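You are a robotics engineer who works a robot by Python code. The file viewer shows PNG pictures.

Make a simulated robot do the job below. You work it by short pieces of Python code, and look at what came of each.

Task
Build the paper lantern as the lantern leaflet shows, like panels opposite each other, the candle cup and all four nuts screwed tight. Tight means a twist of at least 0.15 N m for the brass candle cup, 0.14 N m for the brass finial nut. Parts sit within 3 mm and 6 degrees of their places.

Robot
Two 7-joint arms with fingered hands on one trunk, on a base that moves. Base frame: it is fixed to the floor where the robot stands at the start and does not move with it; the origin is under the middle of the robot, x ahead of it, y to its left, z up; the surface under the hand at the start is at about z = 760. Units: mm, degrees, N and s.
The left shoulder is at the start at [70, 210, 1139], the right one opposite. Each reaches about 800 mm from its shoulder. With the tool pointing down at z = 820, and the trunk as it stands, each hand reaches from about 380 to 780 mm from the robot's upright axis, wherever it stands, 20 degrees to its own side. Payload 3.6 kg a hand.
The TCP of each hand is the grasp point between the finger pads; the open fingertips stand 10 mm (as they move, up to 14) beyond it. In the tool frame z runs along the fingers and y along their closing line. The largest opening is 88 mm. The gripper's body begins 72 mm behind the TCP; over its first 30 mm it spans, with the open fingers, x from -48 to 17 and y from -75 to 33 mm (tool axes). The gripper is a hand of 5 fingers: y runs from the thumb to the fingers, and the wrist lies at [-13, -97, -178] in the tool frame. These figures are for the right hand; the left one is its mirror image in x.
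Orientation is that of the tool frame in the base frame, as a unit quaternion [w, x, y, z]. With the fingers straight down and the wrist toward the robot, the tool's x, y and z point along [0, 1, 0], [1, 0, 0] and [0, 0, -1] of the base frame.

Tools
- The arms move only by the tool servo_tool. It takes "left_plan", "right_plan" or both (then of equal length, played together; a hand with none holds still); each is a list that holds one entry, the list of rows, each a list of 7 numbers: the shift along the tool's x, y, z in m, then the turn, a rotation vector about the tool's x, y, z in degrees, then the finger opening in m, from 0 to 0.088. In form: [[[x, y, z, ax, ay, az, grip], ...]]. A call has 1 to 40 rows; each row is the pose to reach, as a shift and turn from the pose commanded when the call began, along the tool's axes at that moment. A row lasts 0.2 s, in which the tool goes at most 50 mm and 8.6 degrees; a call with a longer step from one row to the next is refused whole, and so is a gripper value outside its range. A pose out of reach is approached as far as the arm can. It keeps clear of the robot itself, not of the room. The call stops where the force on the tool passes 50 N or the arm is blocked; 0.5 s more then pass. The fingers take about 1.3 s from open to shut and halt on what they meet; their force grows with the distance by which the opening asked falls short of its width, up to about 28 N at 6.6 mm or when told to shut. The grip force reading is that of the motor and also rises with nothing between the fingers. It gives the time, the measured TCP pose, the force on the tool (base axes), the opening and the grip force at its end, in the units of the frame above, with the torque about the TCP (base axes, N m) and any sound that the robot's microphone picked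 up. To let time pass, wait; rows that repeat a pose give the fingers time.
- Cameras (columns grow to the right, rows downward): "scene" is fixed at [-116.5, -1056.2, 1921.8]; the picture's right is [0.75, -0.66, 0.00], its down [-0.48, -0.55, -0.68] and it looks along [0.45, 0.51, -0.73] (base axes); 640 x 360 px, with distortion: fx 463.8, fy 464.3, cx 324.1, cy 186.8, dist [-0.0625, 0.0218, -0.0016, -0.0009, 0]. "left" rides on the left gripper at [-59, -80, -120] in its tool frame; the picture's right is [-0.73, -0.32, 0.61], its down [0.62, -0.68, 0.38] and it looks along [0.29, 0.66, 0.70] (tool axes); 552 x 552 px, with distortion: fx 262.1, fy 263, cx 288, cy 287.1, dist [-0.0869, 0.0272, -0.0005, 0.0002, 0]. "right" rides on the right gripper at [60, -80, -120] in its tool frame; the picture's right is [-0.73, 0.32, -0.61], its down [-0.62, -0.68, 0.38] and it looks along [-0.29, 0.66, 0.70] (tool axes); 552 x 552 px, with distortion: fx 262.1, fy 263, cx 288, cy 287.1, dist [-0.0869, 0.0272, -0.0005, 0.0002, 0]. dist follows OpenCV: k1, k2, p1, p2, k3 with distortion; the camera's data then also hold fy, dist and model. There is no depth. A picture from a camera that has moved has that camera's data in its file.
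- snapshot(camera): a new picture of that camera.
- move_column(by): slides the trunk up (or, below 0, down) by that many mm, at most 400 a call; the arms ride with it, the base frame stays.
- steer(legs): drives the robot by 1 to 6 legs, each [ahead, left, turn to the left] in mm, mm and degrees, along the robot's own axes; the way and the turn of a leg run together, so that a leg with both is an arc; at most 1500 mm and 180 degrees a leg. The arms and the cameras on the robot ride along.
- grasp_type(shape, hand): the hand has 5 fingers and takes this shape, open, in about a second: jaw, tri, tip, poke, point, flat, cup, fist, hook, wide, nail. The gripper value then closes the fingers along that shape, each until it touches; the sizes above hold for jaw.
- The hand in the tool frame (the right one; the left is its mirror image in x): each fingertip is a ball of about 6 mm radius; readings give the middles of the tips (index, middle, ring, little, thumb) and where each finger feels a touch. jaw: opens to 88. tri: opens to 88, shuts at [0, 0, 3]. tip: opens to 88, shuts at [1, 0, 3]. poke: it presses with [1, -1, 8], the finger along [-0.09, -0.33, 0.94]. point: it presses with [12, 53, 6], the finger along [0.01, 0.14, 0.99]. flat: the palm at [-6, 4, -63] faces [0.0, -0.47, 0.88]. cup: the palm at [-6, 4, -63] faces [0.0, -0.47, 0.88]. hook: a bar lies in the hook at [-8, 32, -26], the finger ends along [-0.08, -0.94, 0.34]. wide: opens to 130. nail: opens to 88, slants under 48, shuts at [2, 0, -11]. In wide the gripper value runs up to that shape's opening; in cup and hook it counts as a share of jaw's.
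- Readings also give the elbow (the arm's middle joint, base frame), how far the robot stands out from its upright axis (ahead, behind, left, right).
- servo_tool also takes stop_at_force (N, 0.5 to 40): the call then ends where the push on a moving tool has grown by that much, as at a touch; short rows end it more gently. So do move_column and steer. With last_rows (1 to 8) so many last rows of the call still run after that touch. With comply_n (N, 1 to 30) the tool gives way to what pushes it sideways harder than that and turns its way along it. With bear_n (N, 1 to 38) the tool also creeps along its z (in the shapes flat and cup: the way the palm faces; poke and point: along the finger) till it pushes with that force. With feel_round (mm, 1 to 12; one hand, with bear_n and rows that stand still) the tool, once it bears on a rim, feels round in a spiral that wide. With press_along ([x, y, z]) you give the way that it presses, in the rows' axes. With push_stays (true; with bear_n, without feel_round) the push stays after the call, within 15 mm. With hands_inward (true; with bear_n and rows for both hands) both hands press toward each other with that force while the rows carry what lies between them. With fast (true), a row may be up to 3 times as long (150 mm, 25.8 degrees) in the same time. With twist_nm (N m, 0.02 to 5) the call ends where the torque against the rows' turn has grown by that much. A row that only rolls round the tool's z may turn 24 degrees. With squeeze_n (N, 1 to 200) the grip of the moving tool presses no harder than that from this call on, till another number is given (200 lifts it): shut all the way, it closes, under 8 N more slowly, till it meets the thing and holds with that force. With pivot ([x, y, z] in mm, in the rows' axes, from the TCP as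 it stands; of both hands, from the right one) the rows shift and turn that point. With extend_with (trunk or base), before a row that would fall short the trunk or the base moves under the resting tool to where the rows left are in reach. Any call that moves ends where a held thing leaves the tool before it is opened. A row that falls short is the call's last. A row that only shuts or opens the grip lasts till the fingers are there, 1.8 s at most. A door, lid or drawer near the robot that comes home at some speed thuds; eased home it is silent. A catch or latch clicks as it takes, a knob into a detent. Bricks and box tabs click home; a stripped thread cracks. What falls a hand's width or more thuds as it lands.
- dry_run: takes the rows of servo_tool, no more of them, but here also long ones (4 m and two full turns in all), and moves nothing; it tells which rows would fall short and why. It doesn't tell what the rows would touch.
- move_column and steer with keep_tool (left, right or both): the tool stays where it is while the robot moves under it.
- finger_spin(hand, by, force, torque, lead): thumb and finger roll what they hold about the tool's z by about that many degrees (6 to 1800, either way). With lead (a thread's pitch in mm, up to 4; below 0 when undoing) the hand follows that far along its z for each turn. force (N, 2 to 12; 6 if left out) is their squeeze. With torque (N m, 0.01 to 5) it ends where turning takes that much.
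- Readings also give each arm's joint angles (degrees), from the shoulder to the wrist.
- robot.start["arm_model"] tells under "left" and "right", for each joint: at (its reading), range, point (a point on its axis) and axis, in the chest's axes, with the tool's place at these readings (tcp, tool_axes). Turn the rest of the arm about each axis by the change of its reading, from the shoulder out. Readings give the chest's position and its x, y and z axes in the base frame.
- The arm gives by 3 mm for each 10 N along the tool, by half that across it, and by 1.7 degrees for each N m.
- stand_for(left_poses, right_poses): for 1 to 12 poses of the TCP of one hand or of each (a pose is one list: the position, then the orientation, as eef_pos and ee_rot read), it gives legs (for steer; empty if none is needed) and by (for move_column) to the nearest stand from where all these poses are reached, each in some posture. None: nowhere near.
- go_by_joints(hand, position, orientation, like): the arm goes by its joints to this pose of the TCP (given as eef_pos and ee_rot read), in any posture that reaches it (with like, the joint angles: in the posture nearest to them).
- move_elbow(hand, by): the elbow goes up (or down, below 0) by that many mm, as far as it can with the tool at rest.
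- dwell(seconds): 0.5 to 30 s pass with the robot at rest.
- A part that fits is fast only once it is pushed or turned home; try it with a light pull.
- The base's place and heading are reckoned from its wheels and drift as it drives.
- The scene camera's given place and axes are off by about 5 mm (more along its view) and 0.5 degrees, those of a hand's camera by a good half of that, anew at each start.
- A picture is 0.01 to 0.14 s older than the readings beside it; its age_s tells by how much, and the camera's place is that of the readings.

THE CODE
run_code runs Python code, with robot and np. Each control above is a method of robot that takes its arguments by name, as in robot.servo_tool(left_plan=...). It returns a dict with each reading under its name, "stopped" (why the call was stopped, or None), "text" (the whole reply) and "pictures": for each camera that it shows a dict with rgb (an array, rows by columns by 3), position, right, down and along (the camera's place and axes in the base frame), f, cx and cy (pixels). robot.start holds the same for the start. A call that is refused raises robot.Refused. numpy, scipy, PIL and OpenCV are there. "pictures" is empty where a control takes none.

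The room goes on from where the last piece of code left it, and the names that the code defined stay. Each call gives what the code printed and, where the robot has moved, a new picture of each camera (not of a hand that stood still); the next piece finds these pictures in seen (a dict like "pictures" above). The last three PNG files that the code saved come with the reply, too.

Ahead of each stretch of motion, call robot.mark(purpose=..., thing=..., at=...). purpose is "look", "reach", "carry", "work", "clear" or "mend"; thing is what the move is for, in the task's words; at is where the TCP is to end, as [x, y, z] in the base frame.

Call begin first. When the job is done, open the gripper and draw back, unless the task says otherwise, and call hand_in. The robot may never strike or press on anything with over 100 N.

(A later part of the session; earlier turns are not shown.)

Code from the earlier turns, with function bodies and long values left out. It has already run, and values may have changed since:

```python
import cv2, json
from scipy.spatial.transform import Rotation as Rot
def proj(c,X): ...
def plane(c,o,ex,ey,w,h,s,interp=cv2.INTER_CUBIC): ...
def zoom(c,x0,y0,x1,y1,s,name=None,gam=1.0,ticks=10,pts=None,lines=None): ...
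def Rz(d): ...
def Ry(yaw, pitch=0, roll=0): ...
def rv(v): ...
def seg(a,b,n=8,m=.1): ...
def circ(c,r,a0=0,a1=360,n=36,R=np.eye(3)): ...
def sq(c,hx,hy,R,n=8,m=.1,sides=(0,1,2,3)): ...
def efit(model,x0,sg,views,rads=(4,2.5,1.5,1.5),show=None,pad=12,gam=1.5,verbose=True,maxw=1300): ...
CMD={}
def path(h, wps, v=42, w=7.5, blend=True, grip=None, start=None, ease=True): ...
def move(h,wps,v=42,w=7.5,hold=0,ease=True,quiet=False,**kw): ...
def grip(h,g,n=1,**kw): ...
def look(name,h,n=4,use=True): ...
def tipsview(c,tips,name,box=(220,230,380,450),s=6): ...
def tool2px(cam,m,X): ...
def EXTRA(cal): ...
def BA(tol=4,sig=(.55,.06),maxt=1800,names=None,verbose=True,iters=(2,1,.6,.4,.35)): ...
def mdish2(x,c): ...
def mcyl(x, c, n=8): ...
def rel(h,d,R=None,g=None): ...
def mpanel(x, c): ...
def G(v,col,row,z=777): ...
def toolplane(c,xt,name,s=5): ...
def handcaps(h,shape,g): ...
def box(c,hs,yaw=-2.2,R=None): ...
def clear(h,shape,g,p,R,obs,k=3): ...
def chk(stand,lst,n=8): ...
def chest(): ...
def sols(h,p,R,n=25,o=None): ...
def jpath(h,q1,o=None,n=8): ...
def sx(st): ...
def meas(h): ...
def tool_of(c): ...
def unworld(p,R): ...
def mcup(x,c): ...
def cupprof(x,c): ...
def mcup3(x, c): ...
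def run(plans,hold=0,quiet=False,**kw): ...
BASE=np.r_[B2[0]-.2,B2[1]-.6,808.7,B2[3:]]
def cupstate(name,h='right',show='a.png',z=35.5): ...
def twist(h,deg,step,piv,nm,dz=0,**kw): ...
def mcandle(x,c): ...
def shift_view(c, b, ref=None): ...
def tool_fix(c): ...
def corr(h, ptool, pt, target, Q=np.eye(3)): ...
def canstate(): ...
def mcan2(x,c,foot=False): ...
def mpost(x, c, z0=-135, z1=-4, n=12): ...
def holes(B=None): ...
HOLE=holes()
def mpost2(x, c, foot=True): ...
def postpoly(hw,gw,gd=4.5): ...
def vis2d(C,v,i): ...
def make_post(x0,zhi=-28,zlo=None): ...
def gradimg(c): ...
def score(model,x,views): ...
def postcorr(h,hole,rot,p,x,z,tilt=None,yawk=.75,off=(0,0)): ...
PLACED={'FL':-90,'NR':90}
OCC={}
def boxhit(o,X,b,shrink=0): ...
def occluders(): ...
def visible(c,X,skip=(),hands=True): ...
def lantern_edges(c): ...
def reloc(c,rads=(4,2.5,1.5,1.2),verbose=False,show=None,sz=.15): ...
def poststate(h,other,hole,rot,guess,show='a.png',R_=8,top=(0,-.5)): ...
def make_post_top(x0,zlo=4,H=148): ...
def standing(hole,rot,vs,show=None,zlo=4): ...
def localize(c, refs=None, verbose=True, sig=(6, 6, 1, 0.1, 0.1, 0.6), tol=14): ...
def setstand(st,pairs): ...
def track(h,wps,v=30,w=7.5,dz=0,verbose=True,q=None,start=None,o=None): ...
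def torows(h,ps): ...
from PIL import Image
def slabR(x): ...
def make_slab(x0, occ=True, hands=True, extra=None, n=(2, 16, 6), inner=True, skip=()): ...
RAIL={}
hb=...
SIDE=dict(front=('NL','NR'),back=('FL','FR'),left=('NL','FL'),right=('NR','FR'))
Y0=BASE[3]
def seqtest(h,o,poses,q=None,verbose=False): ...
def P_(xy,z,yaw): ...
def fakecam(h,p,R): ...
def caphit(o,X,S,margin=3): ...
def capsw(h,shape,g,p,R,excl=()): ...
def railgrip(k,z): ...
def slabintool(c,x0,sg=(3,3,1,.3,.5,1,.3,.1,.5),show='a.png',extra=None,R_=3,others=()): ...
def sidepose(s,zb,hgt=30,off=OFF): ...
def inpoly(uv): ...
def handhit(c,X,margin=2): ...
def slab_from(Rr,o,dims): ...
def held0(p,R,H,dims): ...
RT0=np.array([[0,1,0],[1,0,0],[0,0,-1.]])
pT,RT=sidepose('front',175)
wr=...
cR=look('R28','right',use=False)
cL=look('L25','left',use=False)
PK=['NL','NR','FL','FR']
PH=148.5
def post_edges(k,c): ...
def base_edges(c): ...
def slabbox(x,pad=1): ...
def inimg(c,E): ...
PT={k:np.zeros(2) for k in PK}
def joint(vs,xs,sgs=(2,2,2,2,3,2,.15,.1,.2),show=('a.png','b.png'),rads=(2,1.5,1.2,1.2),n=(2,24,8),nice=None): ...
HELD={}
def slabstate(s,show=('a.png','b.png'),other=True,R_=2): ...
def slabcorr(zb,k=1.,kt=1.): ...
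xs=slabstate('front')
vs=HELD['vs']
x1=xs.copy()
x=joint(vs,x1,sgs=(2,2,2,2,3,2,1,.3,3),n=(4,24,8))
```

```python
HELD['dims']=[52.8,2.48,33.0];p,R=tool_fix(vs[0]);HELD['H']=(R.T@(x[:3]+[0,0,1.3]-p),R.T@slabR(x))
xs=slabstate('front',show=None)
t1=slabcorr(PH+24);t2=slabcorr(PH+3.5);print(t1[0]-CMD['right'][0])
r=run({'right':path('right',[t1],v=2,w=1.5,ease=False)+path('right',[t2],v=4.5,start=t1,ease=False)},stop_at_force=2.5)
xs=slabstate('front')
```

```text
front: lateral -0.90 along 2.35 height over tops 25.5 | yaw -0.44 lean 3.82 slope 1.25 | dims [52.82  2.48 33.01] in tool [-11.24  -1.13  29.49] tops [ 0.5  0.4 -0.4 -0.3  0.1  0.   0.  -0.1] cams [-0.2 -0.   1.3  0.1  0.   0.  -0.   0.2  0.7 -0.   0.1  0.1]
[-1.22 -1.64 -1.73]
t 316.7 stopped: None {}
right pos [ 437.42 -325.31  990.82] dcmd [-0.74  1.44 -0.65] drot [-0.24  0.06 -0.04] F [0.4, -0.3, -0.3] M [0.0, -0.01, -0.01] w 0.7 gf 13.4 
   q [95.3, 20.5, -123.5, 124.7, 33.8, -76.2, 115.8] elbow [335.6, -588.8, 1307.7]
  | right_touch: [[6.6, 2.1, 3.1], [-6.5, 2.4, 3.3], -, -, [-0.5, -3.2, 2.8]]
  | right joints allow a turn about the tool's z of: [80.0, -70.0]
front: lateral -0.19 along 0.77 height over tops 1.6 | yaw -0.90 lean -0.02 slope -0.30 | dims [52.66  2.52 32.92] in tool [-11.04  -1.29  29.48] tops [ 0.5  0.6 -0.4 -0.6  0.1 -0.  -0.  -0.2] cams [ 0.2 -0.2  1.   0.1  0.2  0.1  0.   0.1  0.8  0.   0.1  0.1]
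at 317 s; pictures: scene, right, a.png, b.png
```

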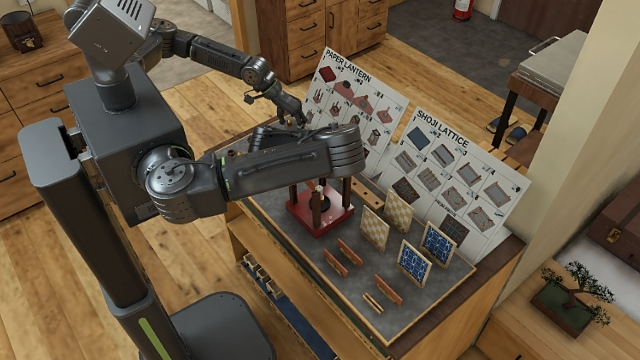

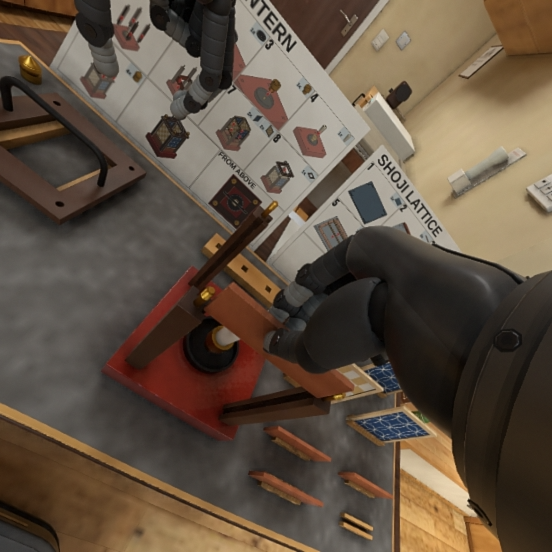

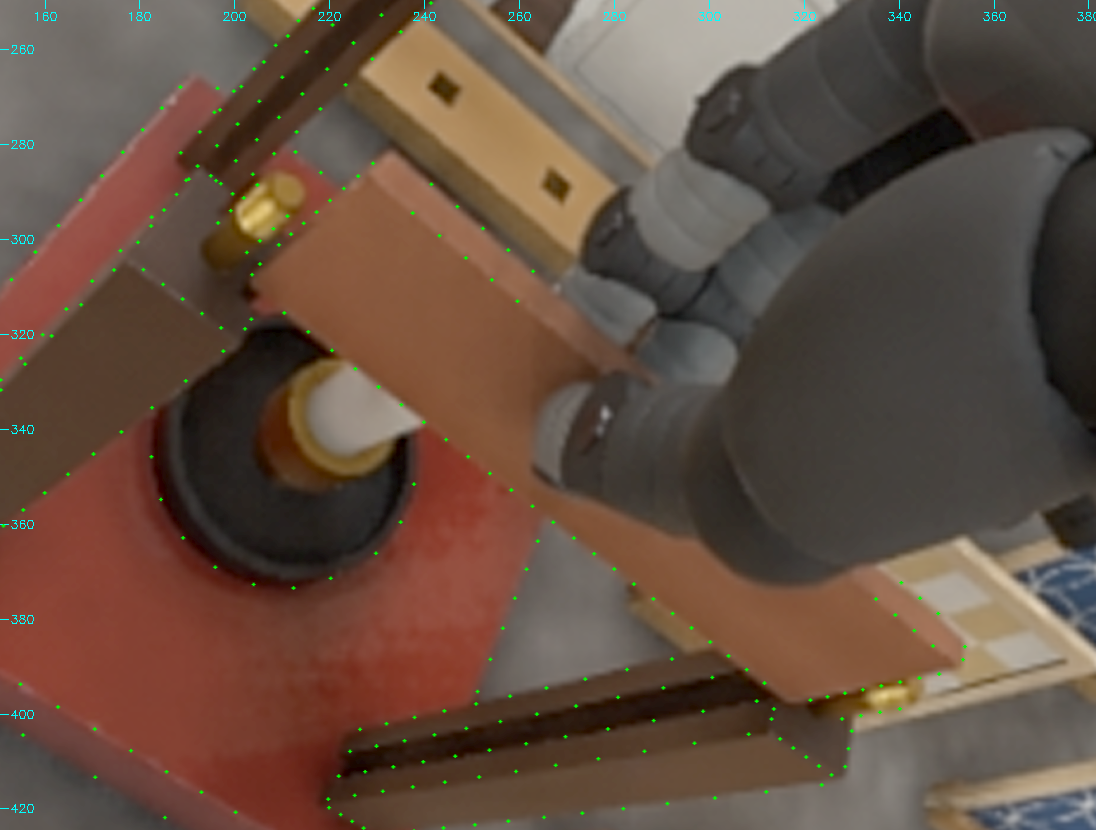

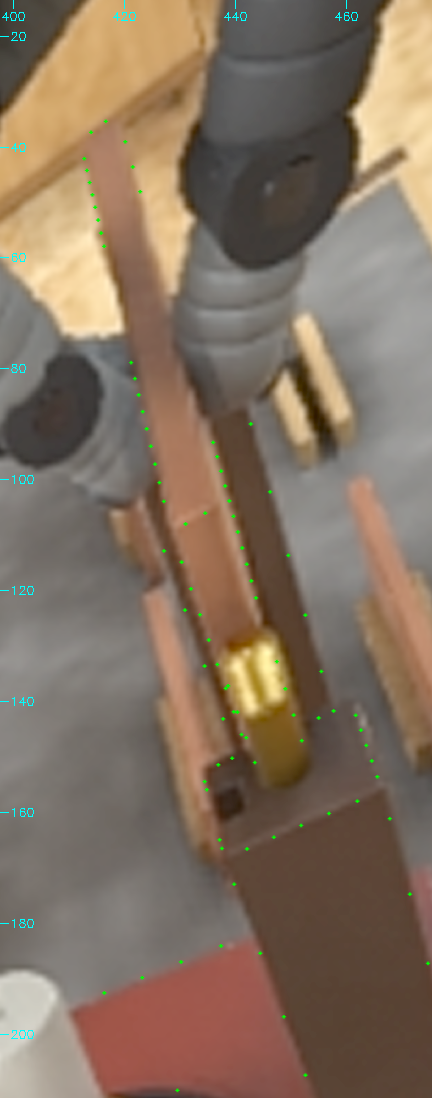

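```python
t=slabcorr(PH+2.,k=.8,kt=0);d=t[0]-CMD['right'][0];print(d)
err=meas('right')[0]-CMD['right'][0]
r=run({'right':[(t[0]+.6*err*[1,1,0],t[1],0)]})
xs=slabstate('front')
```

```text
[ 0.01 -0.79  0.44]
t 317.1 stopped: None {}
right pos [ 436.42 -326.51  989.92] dcmd [-1.3   0.16 -1.99] drot [-0.09 -0.1  -0.35] F [-0.6, 0.7, -0.4] M [0.0, -0.03, -0.01] w 0.7 gf 13.8 
   q [95.5, 20.7, -123.5, 124.9, 33.7, -76.0, 115.6] elbow [333.0, -588.0, 1308.5]
  | right_touch: [[7.2, 1.8, 2.7], [-7.0, 2.3, 3.0], -, -, [-0.7, -3.0, 1.9]]
  | right joints allow a turn about the tool's z of: [80.0, -70.0]
front: lateral -0.87 along 0.27 height over tops 1.7 | yaw -0.40 lean -0.05 slope -0.04 | dims [52.8   2.49 32.94] in tool [-11.06  -1.33  29.52] tops [ 0.5  0.5 -0.4 -0.4  0.2 -0.1  0.  -0.2] cams [ 0.  -0.1  1.8  0.1  0.2  0.1  0.   0.   0.7  0.   0.1  0.1]
at 317 s; pictures: scene, a.png, b.png
```

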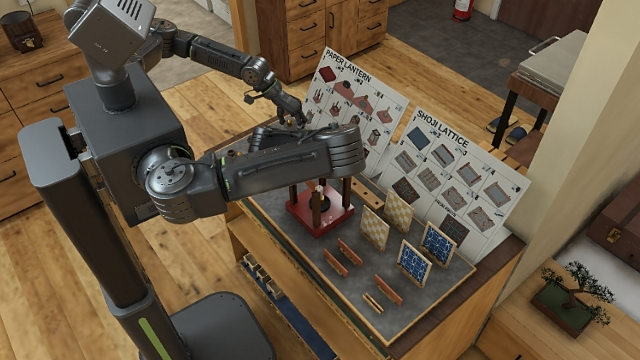

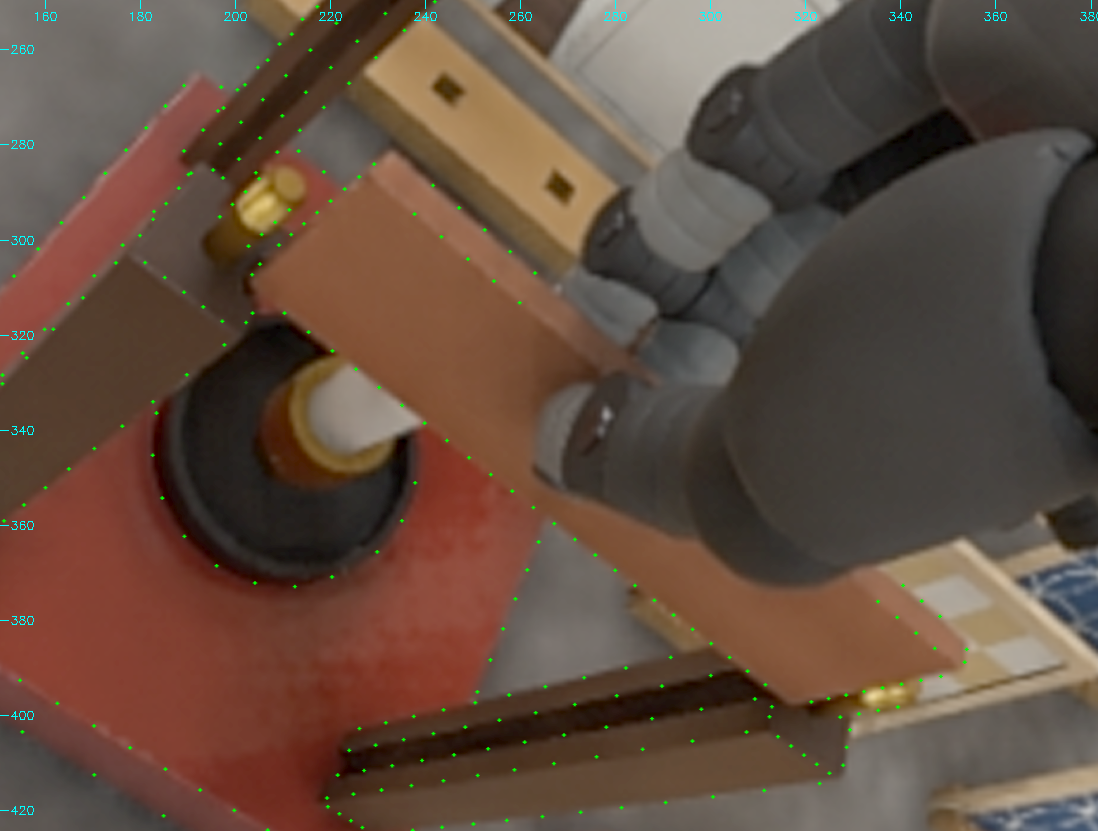

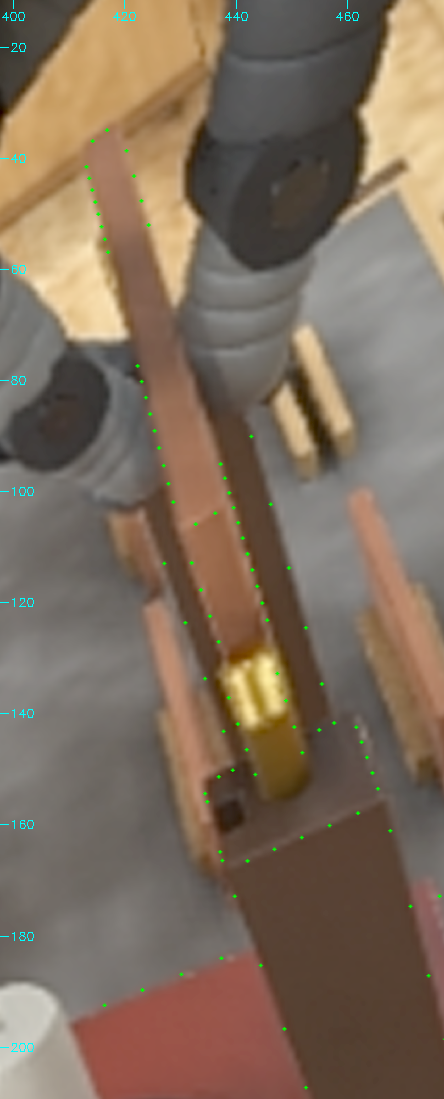

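```python
t=slabcorr(PH+1.5,k=.6,kt=0);print(t[0]-CMD['right'][0])
r=run({'right':[(t[0],t[1],0)]})
xs=slabstate('front')
def offs():
    xs=HELD['x'];e=HELD['Rg'].T@(xs[:3]-HELD['mid']);yaw=np.degrees(np.arcsin(np.cross(HELD['Rg'][:,1],slabR(xs)[:,1])[2]));return e[0],e[1],yaw
la,al,yw=offs()
if abs(la)+abs(yw)*.9<.65 and abs(al)<.7:
    r=move('right',[rel('right',[0,0,-8])],v=1.2,ease=False,stop_at_force=2)
    xs=slabstate('front')
```

```text
[ 0.81 -0.31 -0.23]
t 317.5 stopped: None {}
right pos [ 436.72 -326.61  990.32] dcmd [-1.81  0.37 -1.35] drot [-0.03  0.15 -0.02] F [0.1, -0.3, -0.4] M [-0.01, -0.01, -0.01] w 0.7 gf 13.7 
   q [95.6, 20.9, -123.6, 125.0, 33.7, -75.6, 115.1] elbow [335.9, -588.6, 1307.9]
  | right_touch: [[7.0, 2.2, 3.0], [-7.1, 1.9, 3.5], -, -, [-0.1, -2.8, 2.0]]
  | right joints allow a turn about the tool's z of: [80.0, -70.0]
front: lateral -0.65 along 0.58 height over tops 3.0 | yaw -0.12 lean -0.14 slope 0.10 | dims [52.74  2.46 32.95] in tool [-10.9   -1.38  29.32] tops [ 0.3  0.5 -0.2 -0.8  0.1 -0.1 -0.  -0.2] cams [-0.2  0.2  2.4  0.1  0.1  0.2  0.1  0.1  0.6  0.1  0.1  0.1]
at 317 s; pictures: scene, a.png, b.png
```

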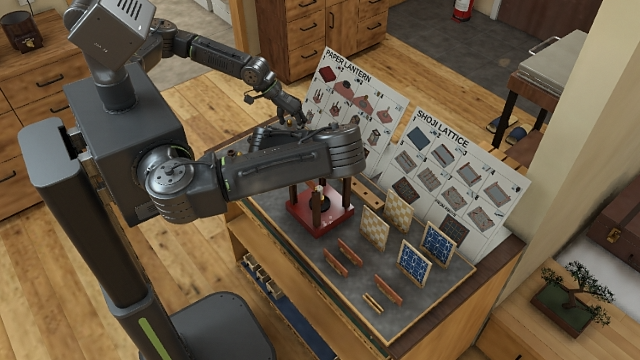

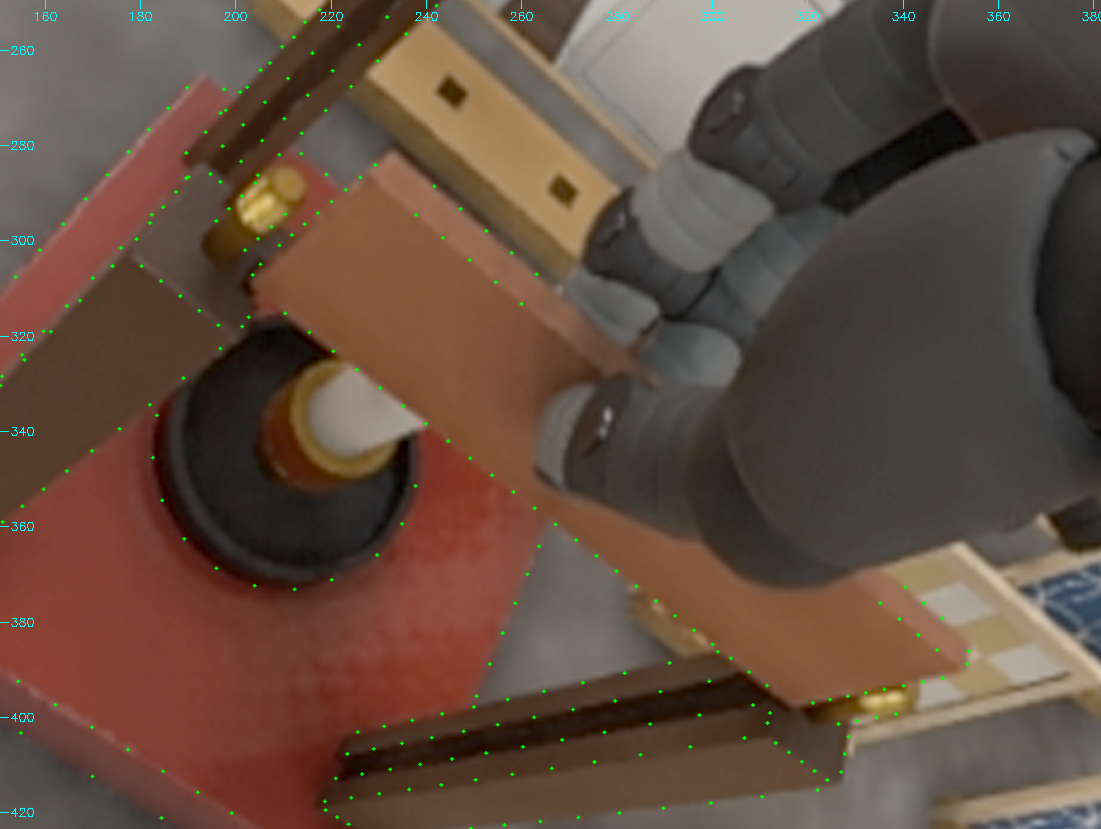

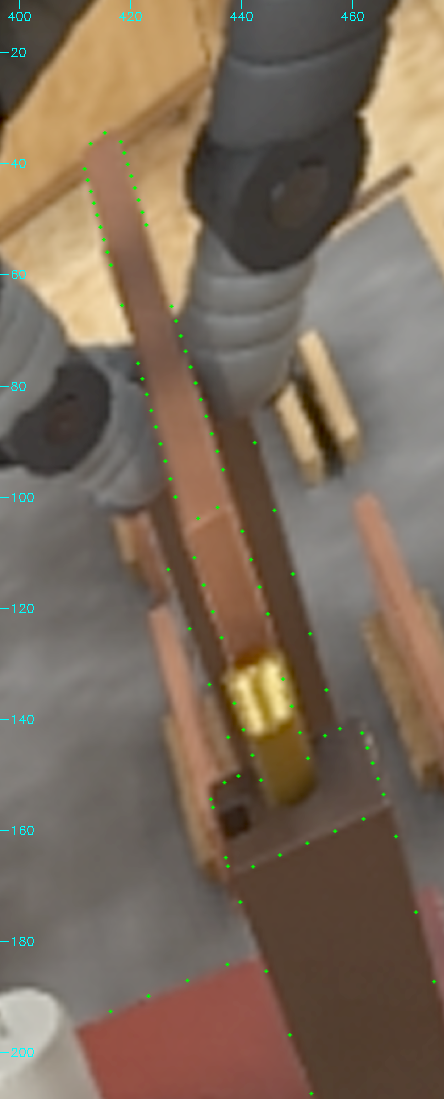

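```python
p0,R0c=CMD['right']
ps=[(p0+[.35,-.3,-1.2*i],R0c,0) for i in range(1,9)]
r=run({'right':ps},stop_at_force=2)
xs=slabstate('front')
```

```text
t 319.6 stopped: None {}
right pos [ 437.92 -326.81  981.62] dcmd [-0.95  0.47 -0.45] drot [-0.03  0.15 -0.02] F [-0.6, 0.1, 0.5] M [0.0, -0.01, 0.02] w 0.7 gf 14.2 
   q [94.2, 20.9, -124.2, 124.4, 32.1, -75.5, 115.4] elbow [330.8, -587.5, 1303.5]
  | right_touch: [[6.5, 2.4, 2.7], [-6.9, 2.1, 3.1], -, -, [0.0, -3.3, 2.9]]
  | right joints allow a turn about the tool's z of: [90.0, -70.0]
front: lateral -0.46 along -0.72 height over tops -7.0 | yaw 0.10 lean -0.01 slope -0.24 | dims [52.67  2.54 32.98] in tool [-11.    -1.4   29.36] tops [ 0.   0.6 -1.2 -0.9  0.2  0.1  0.1  0.1] cams [-0.1 -0.3  1.2  0.2  0.   0.1 -0.1  0.2  0.9  0.   0.   0.1]
at 320 s; pictures: scene, right, a.png, b.png
```

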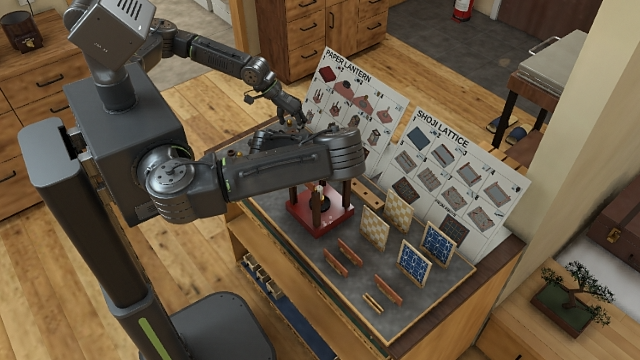

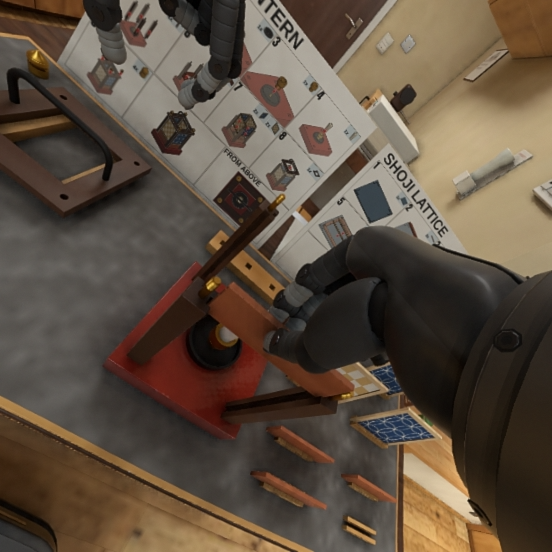

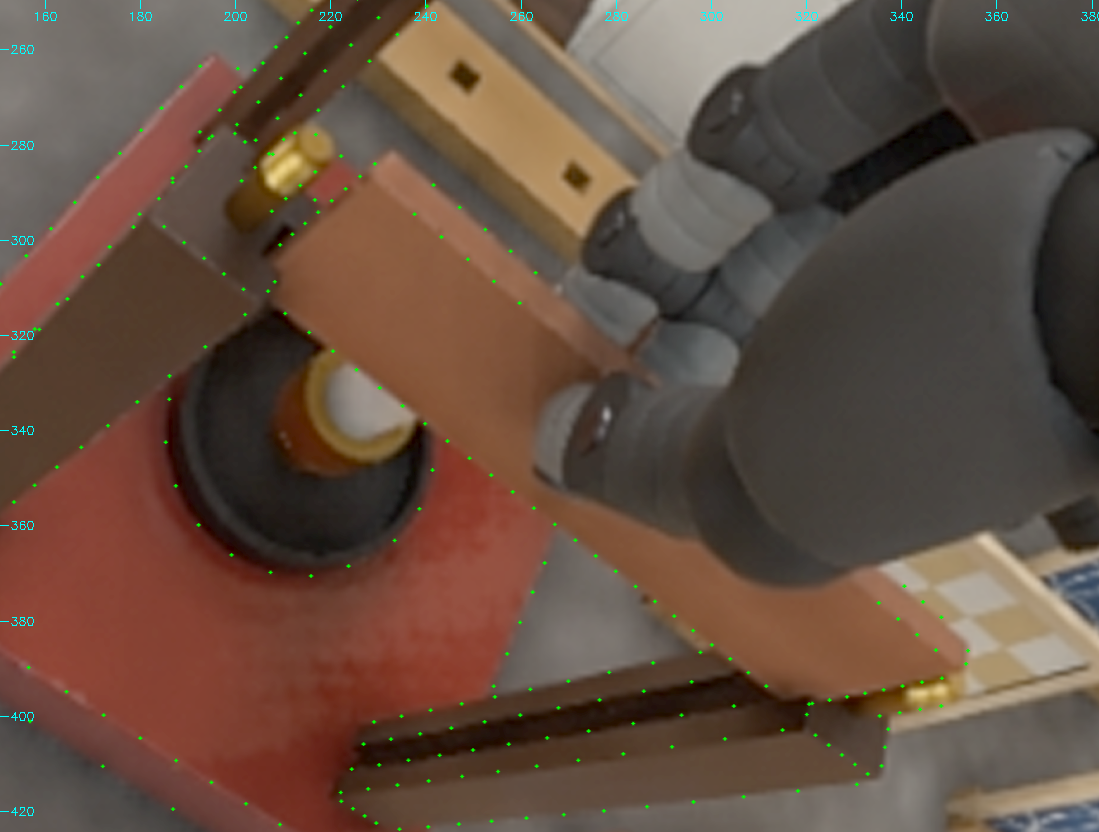

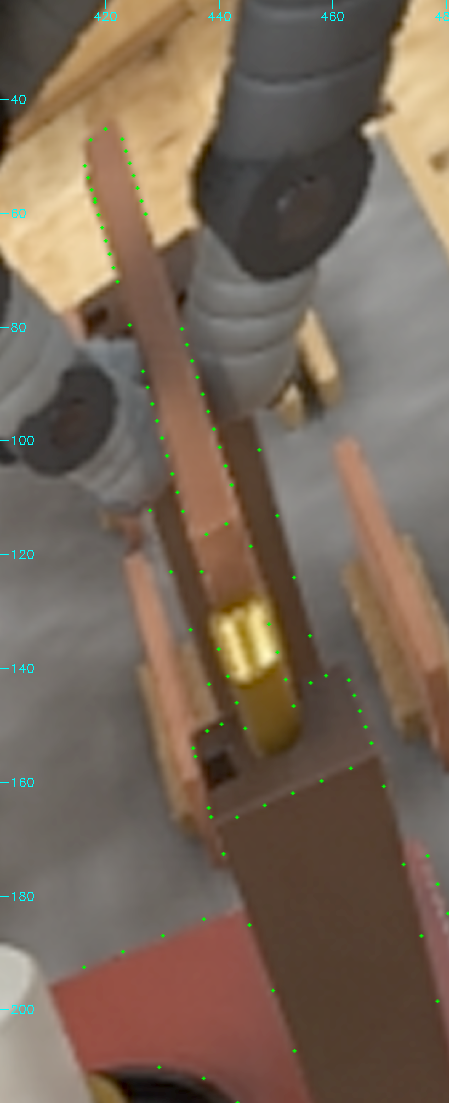

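```python
c=HELD['vs'][1];p,R=tool_fix(HELD['vs'][0])
# outline of the hand projected on the tool's y-z plane at the index finger
im=plane(c,p+R@[4,70,-90],R@[0,-1,0],R@[0,0,1],140,130,8)
im=np.ascontiguousarray((255*(im/255.)**(1/1.5)).astype(np.uint8))
for y in range(-70,71,10):
    cv2.line(im,((70-y)*8,0),((70-y)*8,im.shape[0]),(0,255,255),1);cv2.putText(im,str(y),((70-y)*8+2,14),0,.5,(0,255,255),1)
for z in range(-90,41,10):
    cv2.line(im,(0,(z+90)*8),(12,(z+90)*8),(0,255,255),1);cv2.putText(im,str(z),(14,(z+90)*8+4),0,.5,(0,255,255),1)
Image.fromarray(im).save('a.png');print(R.T@(c['position']-p))
```

```text
[ 216.77   12.8  -121.34]
at 320 s; pictures: a.png
```

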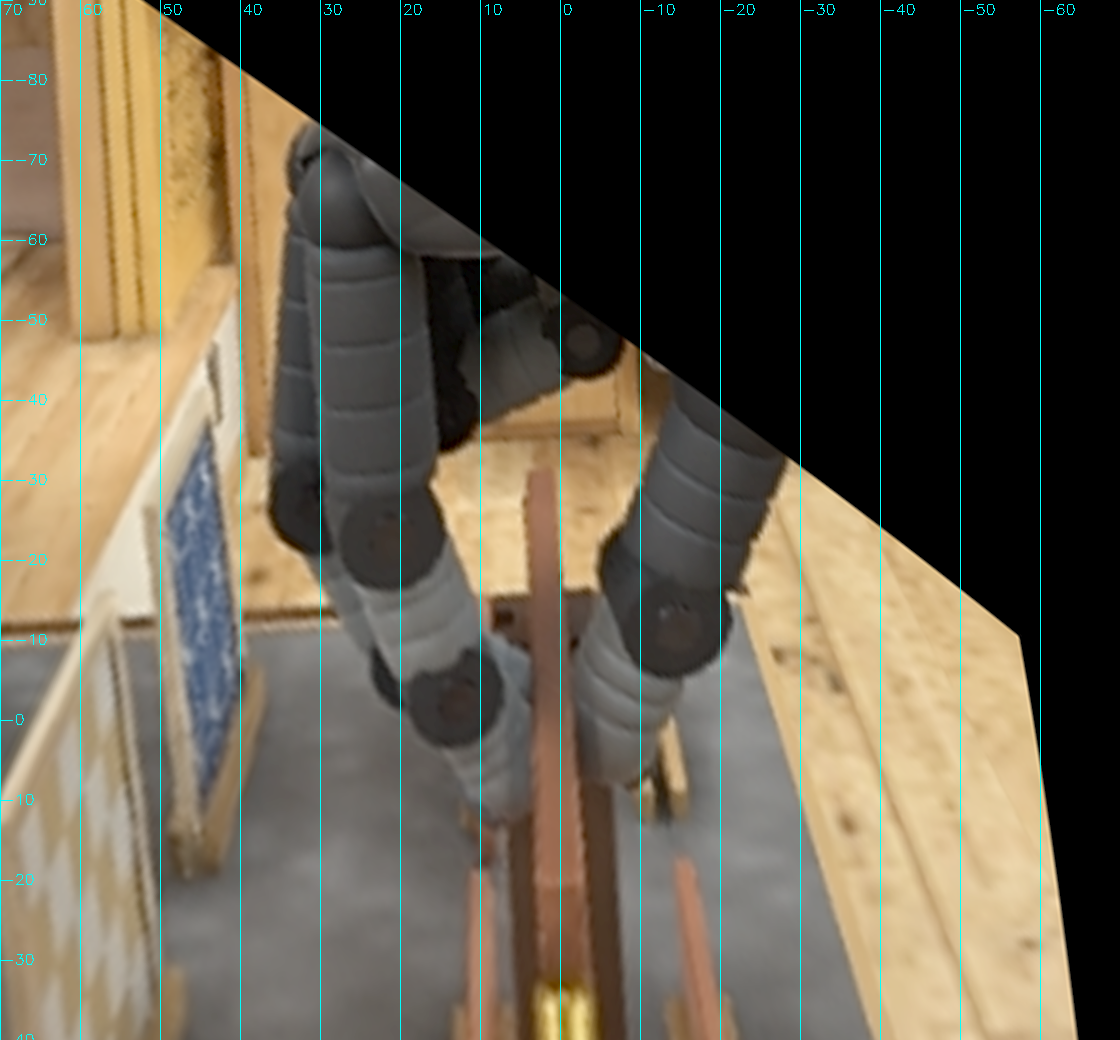

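```python
r=move('right',[rel('right',[.8,.5,-8]),rel('right',[.8,.5,-136])],v=5,ease=False,stop_at_force=3)
print(HELD['H'][0]);cL=look('L26','left',use=False)
zoom(cL,300,0,552,330,4,'b.png',1.5,20)
```

```text
t 325.7 stopped: None {}
right pos [ 439.24 -327.99  845.62] dcmd [-0.43 -1.21 -0.45] drot [-0.19  0.15  0.05] F [-0.9, 1.0, 0.9] M [-0.01, -0.03, 0.01] w 0.0 gf 14.3 
   q [75.6, 15.5, -131.0, 104.8, 15.6, -68.7, 120.1] elbow [328.2, -560.4, 1207.2]
  | right_touch: [[4.5, 1.6, 2.7], [-6.4, 1.9, 3.4], -, -, [0.2, -2.6, 2.7]]
  | right joints allow a turn about the tool's z of: [70.0, -360.0]
[-11.    -1.4   29.36]
at 326 s; pictures: scene, right, b.png
```

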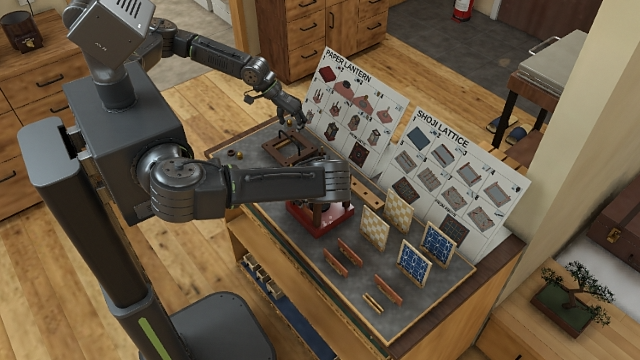

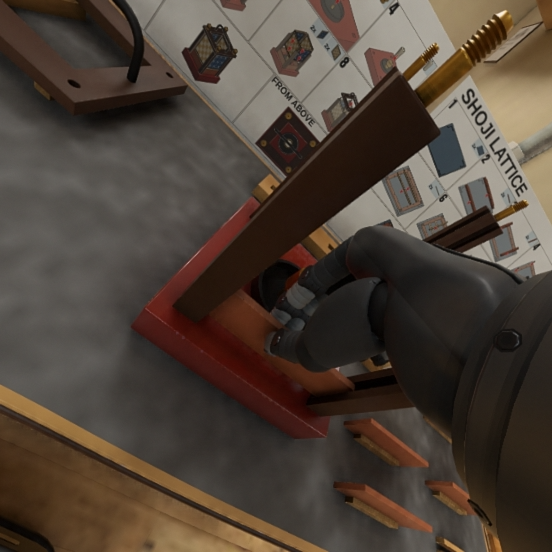

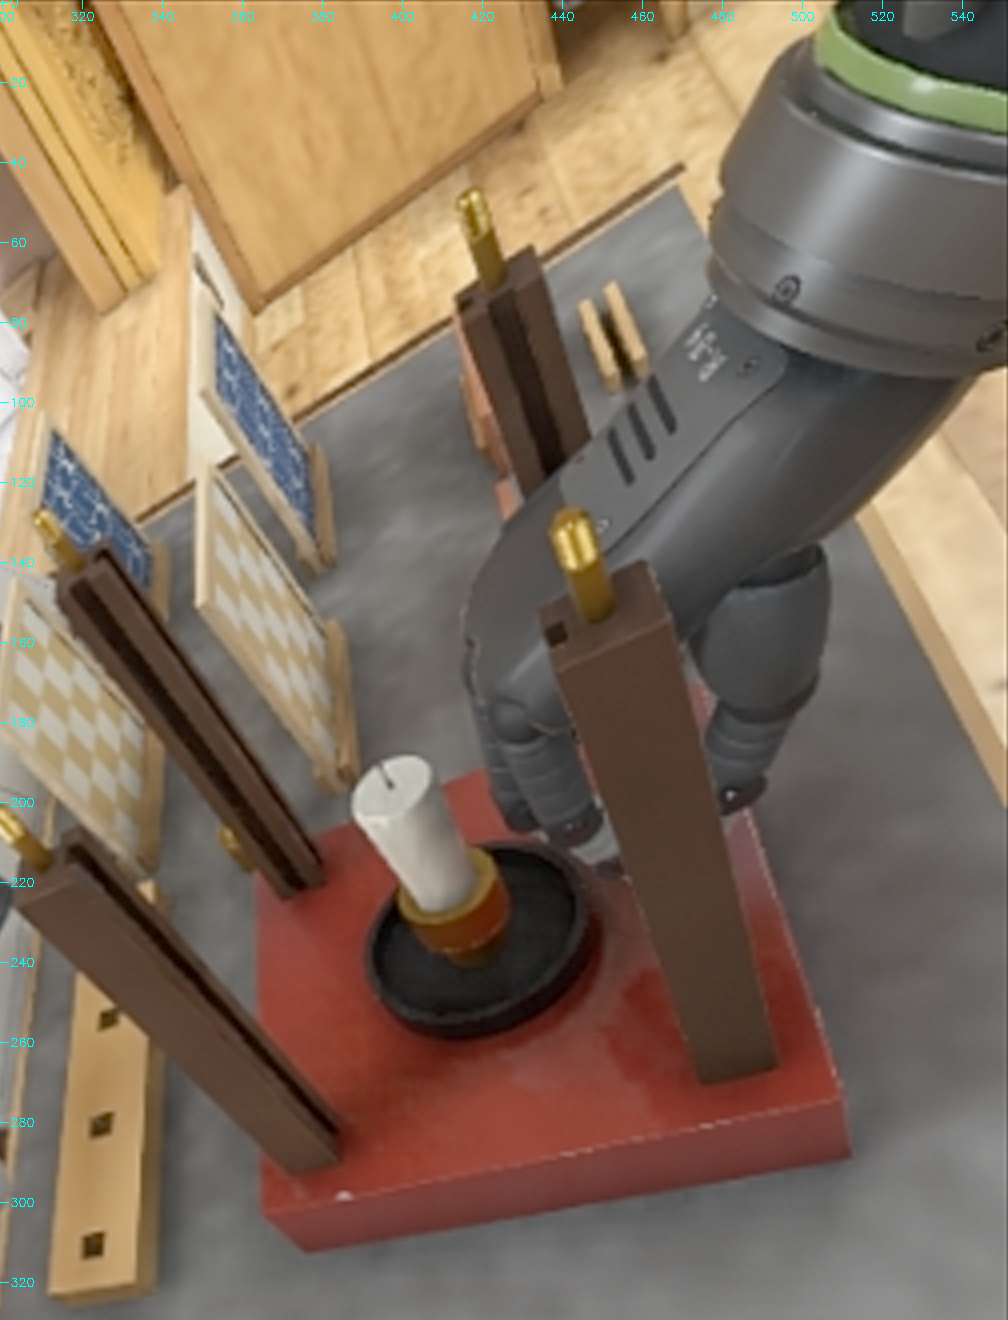

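```python
cL=reloc(cL) if False else cL
p,R=meas('right')
im=plane(cL,p+R@[0,60,-190],R@[0,-1,0],R@[0,0,1],200,210,5.5)
im=np.ascontiguousarray((255*(im/255.)**(1/1.5)).astype(np.uint8))
for y in range(-140,61,10):
    u=int((60-y)*5.5);cv2.line(im,(u,0),(u,im.shape[0]),(0,255,255),1) if y%20==0 else None;cv2.putText(im,str(y),(u+2,14),0,.45,(0,255,255),1)
for z in range(-190,21,10):
    u=int((z+190)*5.5);cv2.line(im,(0,u),(12,u),(0,255,255),1);cv2.putText(im,str(z),(14,u+4),0,.5,(0,255,255),1)
Image.fromarray(im).save('a.png');print(R.T@(cL['position']-p))
r=move('right',[rel('right',[0,.3,-12])],v=1.6,ease=False,stop_at_force=3)
```

```text
[ 213.97   19.33 -256.22]
t 327.7 stopped: stopped in row 7 (right hand): the force on the tool changed by as much as was asked; the commanded pose now lies on the row's line, as far along as the tool got {}
right pos [ 438.44 -327.29  838.82] dcmd [-1.24 -0.69 -0.02] drot [-0.19  0.14 -0.19] F [-1.0, -0.6, 1.2] M [0.01, 0.0, 0.0] w 0.0 gf 14.3 
   q [74.4, 15.2, -130.9, 103.5, 14.9, -68.4, 120.1] elbow [328.5, -558.6, 1198.9]
  | right_touch: [[4.5, 1.9, 2.3], [-6.0, 1.8, 3.3], -, -, [0.1, -2.5, 3.5]]
  | right joints allow a turn about the tool's z of: [80.0, -360.0]
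  | stopped in row 7 (right hand): the force on the tool changed by as much as was asked; the commanded pose now lies on the row's line, as far along as the tool got
at 328 s; pictures: scene, right, a.png
```

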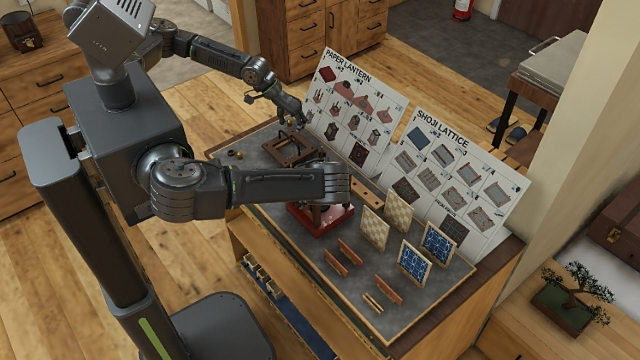

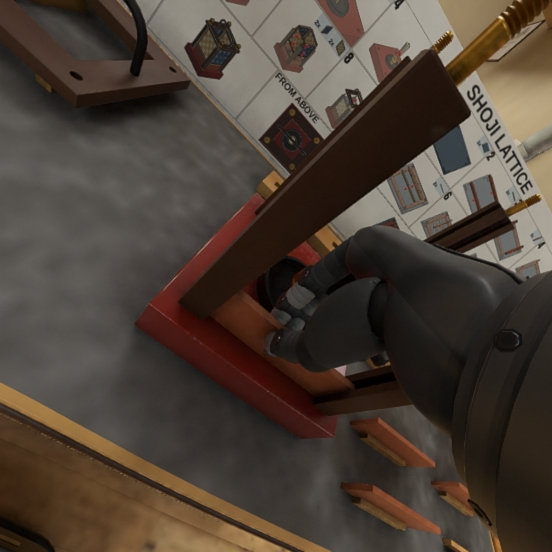

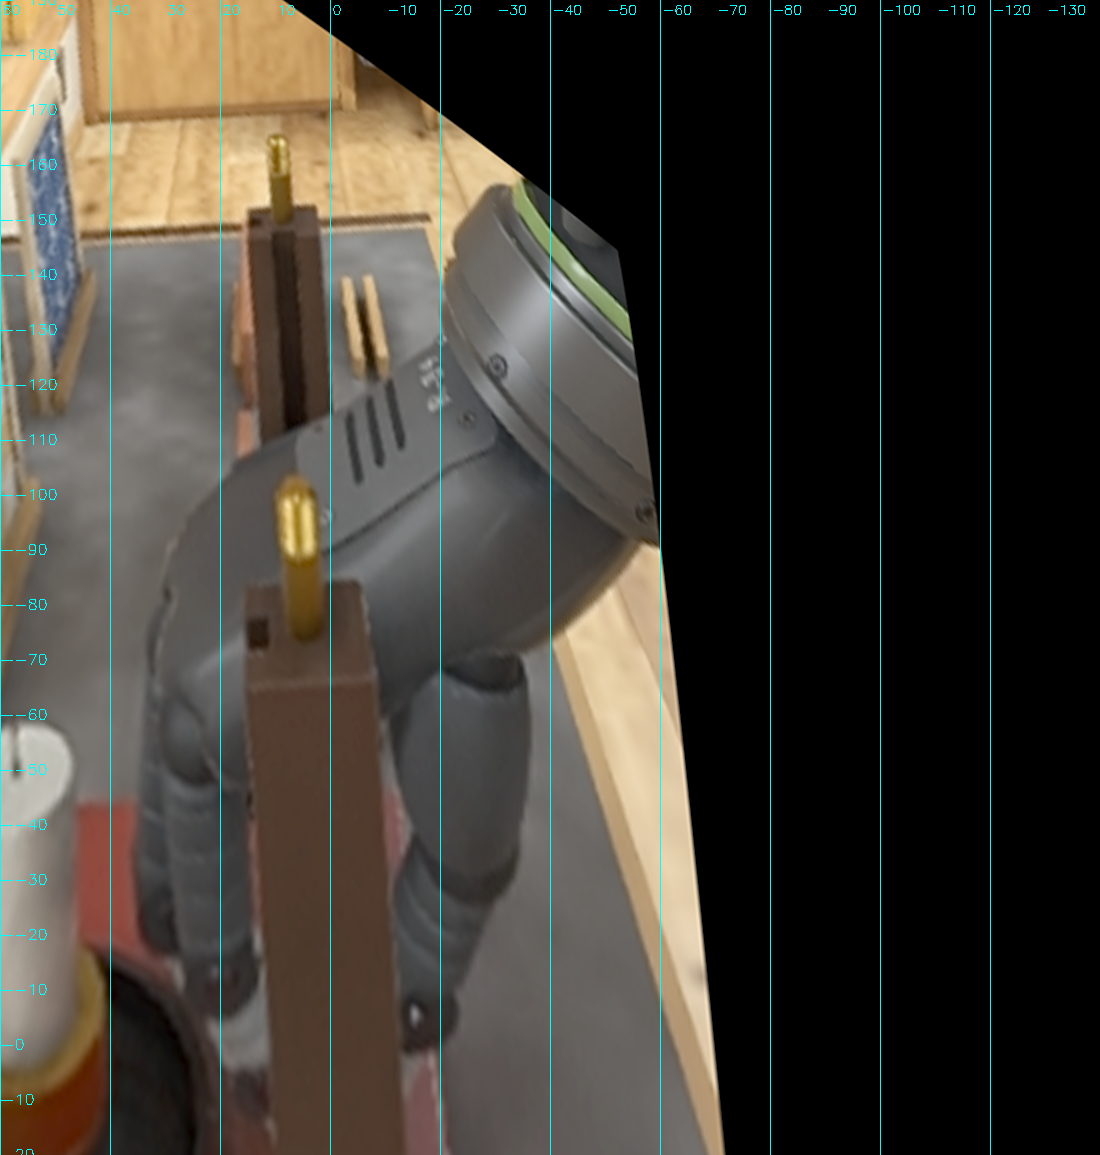

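```python
for k in RAIL: RAIL[k][[2,6,7,8]]=774.6,52.8,2.48,33
def leave_and_reach(k,pre=()):
    p0,R0c=CMD['right'];p,R=railgrip(k,832)
    up=np.r_[p0[:2],1003.]
    return [(up,R0c,14)]+list(pre)+[(p+[0,25,110],R,20),(p+[0,0,40],R,20),(p,R,20)]
robot.mark(purpose='clear',thing='rail',at=list(map(float,np.r_[CMD['right'][0][:2],1003])))
r=grip('right',13,squeeze_n=200)
r=move('right',[rel('right',[0,0,20])],v=10,ease=False,stop_at_force=4)
if not r['stopped']:
    wr=leave_and_reach('D',[(np.array([436,-370,1018.]),Ry(Y0,2),16),(np.array([436,-470,1010.]),Ry(Y0),18)])
    print(track('right',wr,verbose=False))
    robot.mark(purpose='reach',thing='rail',at=list(map(float,railgrip('D',802)[0])))
    r=move('right',wr,v=32)
    cR=look('R29','right');cL=look('L27','left',use=False)
    x=slabintool(cR,RAIL['D'],extra=hb(RAIL['D']))
    zoom(cL,300,0,552,330,4,'b.png',1.5,20)
```

```text
t 329.4 stopped: None {}
right pos [ 437.94 -326.89  838.32] dcmd [-1.74 -0.29 -0.52] drot [-0.19  0.15 -0.03] F [0.4, -0.4, -0.1] M [0.02, 0.0, -0.01] w 13.6 gf 0.0 
   q [74.3, 15.1, -130.9, 103.4, 14.8, -68.4, 120.1] elbow [327.4, -560.2, 1194.3]
  | left_mean force: [0.13, 0.2, -0.13]
  | right_mean force: [0.04, -0.17, 0.5]
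  | right joints allow a turn about the tool's z of: [80.0, -360.0]
t 330.7 stopped: None {}
right pos [ 438.73 -325.89  859.22] dcmd [-0.94  0.71  0.38] drot [-0.19  0.15 -0.11] F [-0.1, -0.1, 0.8] M [0.02, 0.0, 0.04] w 13.6 gf 0.1 
   q [76.5, 16.4, -129.6, 106.8, 16.7, -69.9, 118.7] elbow [328.9, -565.3, 1211.3]
  | right joints allow a turn about the tool's z of: [70.0, -360.0]
(np.float64(0.0), np.float64(1.8), array([ 28,  64, -63,  89,  37, -27,  41]))
t 335.7 stopped: None {}
right pos [ 445.3  -674.38  832.39] dcmd [-0.63 -0.34  0.39] drot [0.09 0.07 0.22] F [0.2, -0.2, 0.1] M [-0.02, 0.03, 0.02] w 19.0 gf 0.1 
   q [66.1, 65.0, -114.3, 89.7, 19.3, -19.2, 77.8] elbow [148.4, -742.4, 1221.9]
  | right joints allow a turn about the tool's z of: [160.0, -100.0]
fit [ 444.01 -684.14  774.64    0.05   -0.95   -2.3    52.8     2.42   33.19] sd [0.52 0.35 0.95 0.27 0.38 0.33 0.3  0.06 0.41] med res 0.09 n 24 / 24
top in tool [-9.15 -0.77 24.13] yaw rel 0.04
at 336 s; pictures: scene, right, a.png, b.png
```

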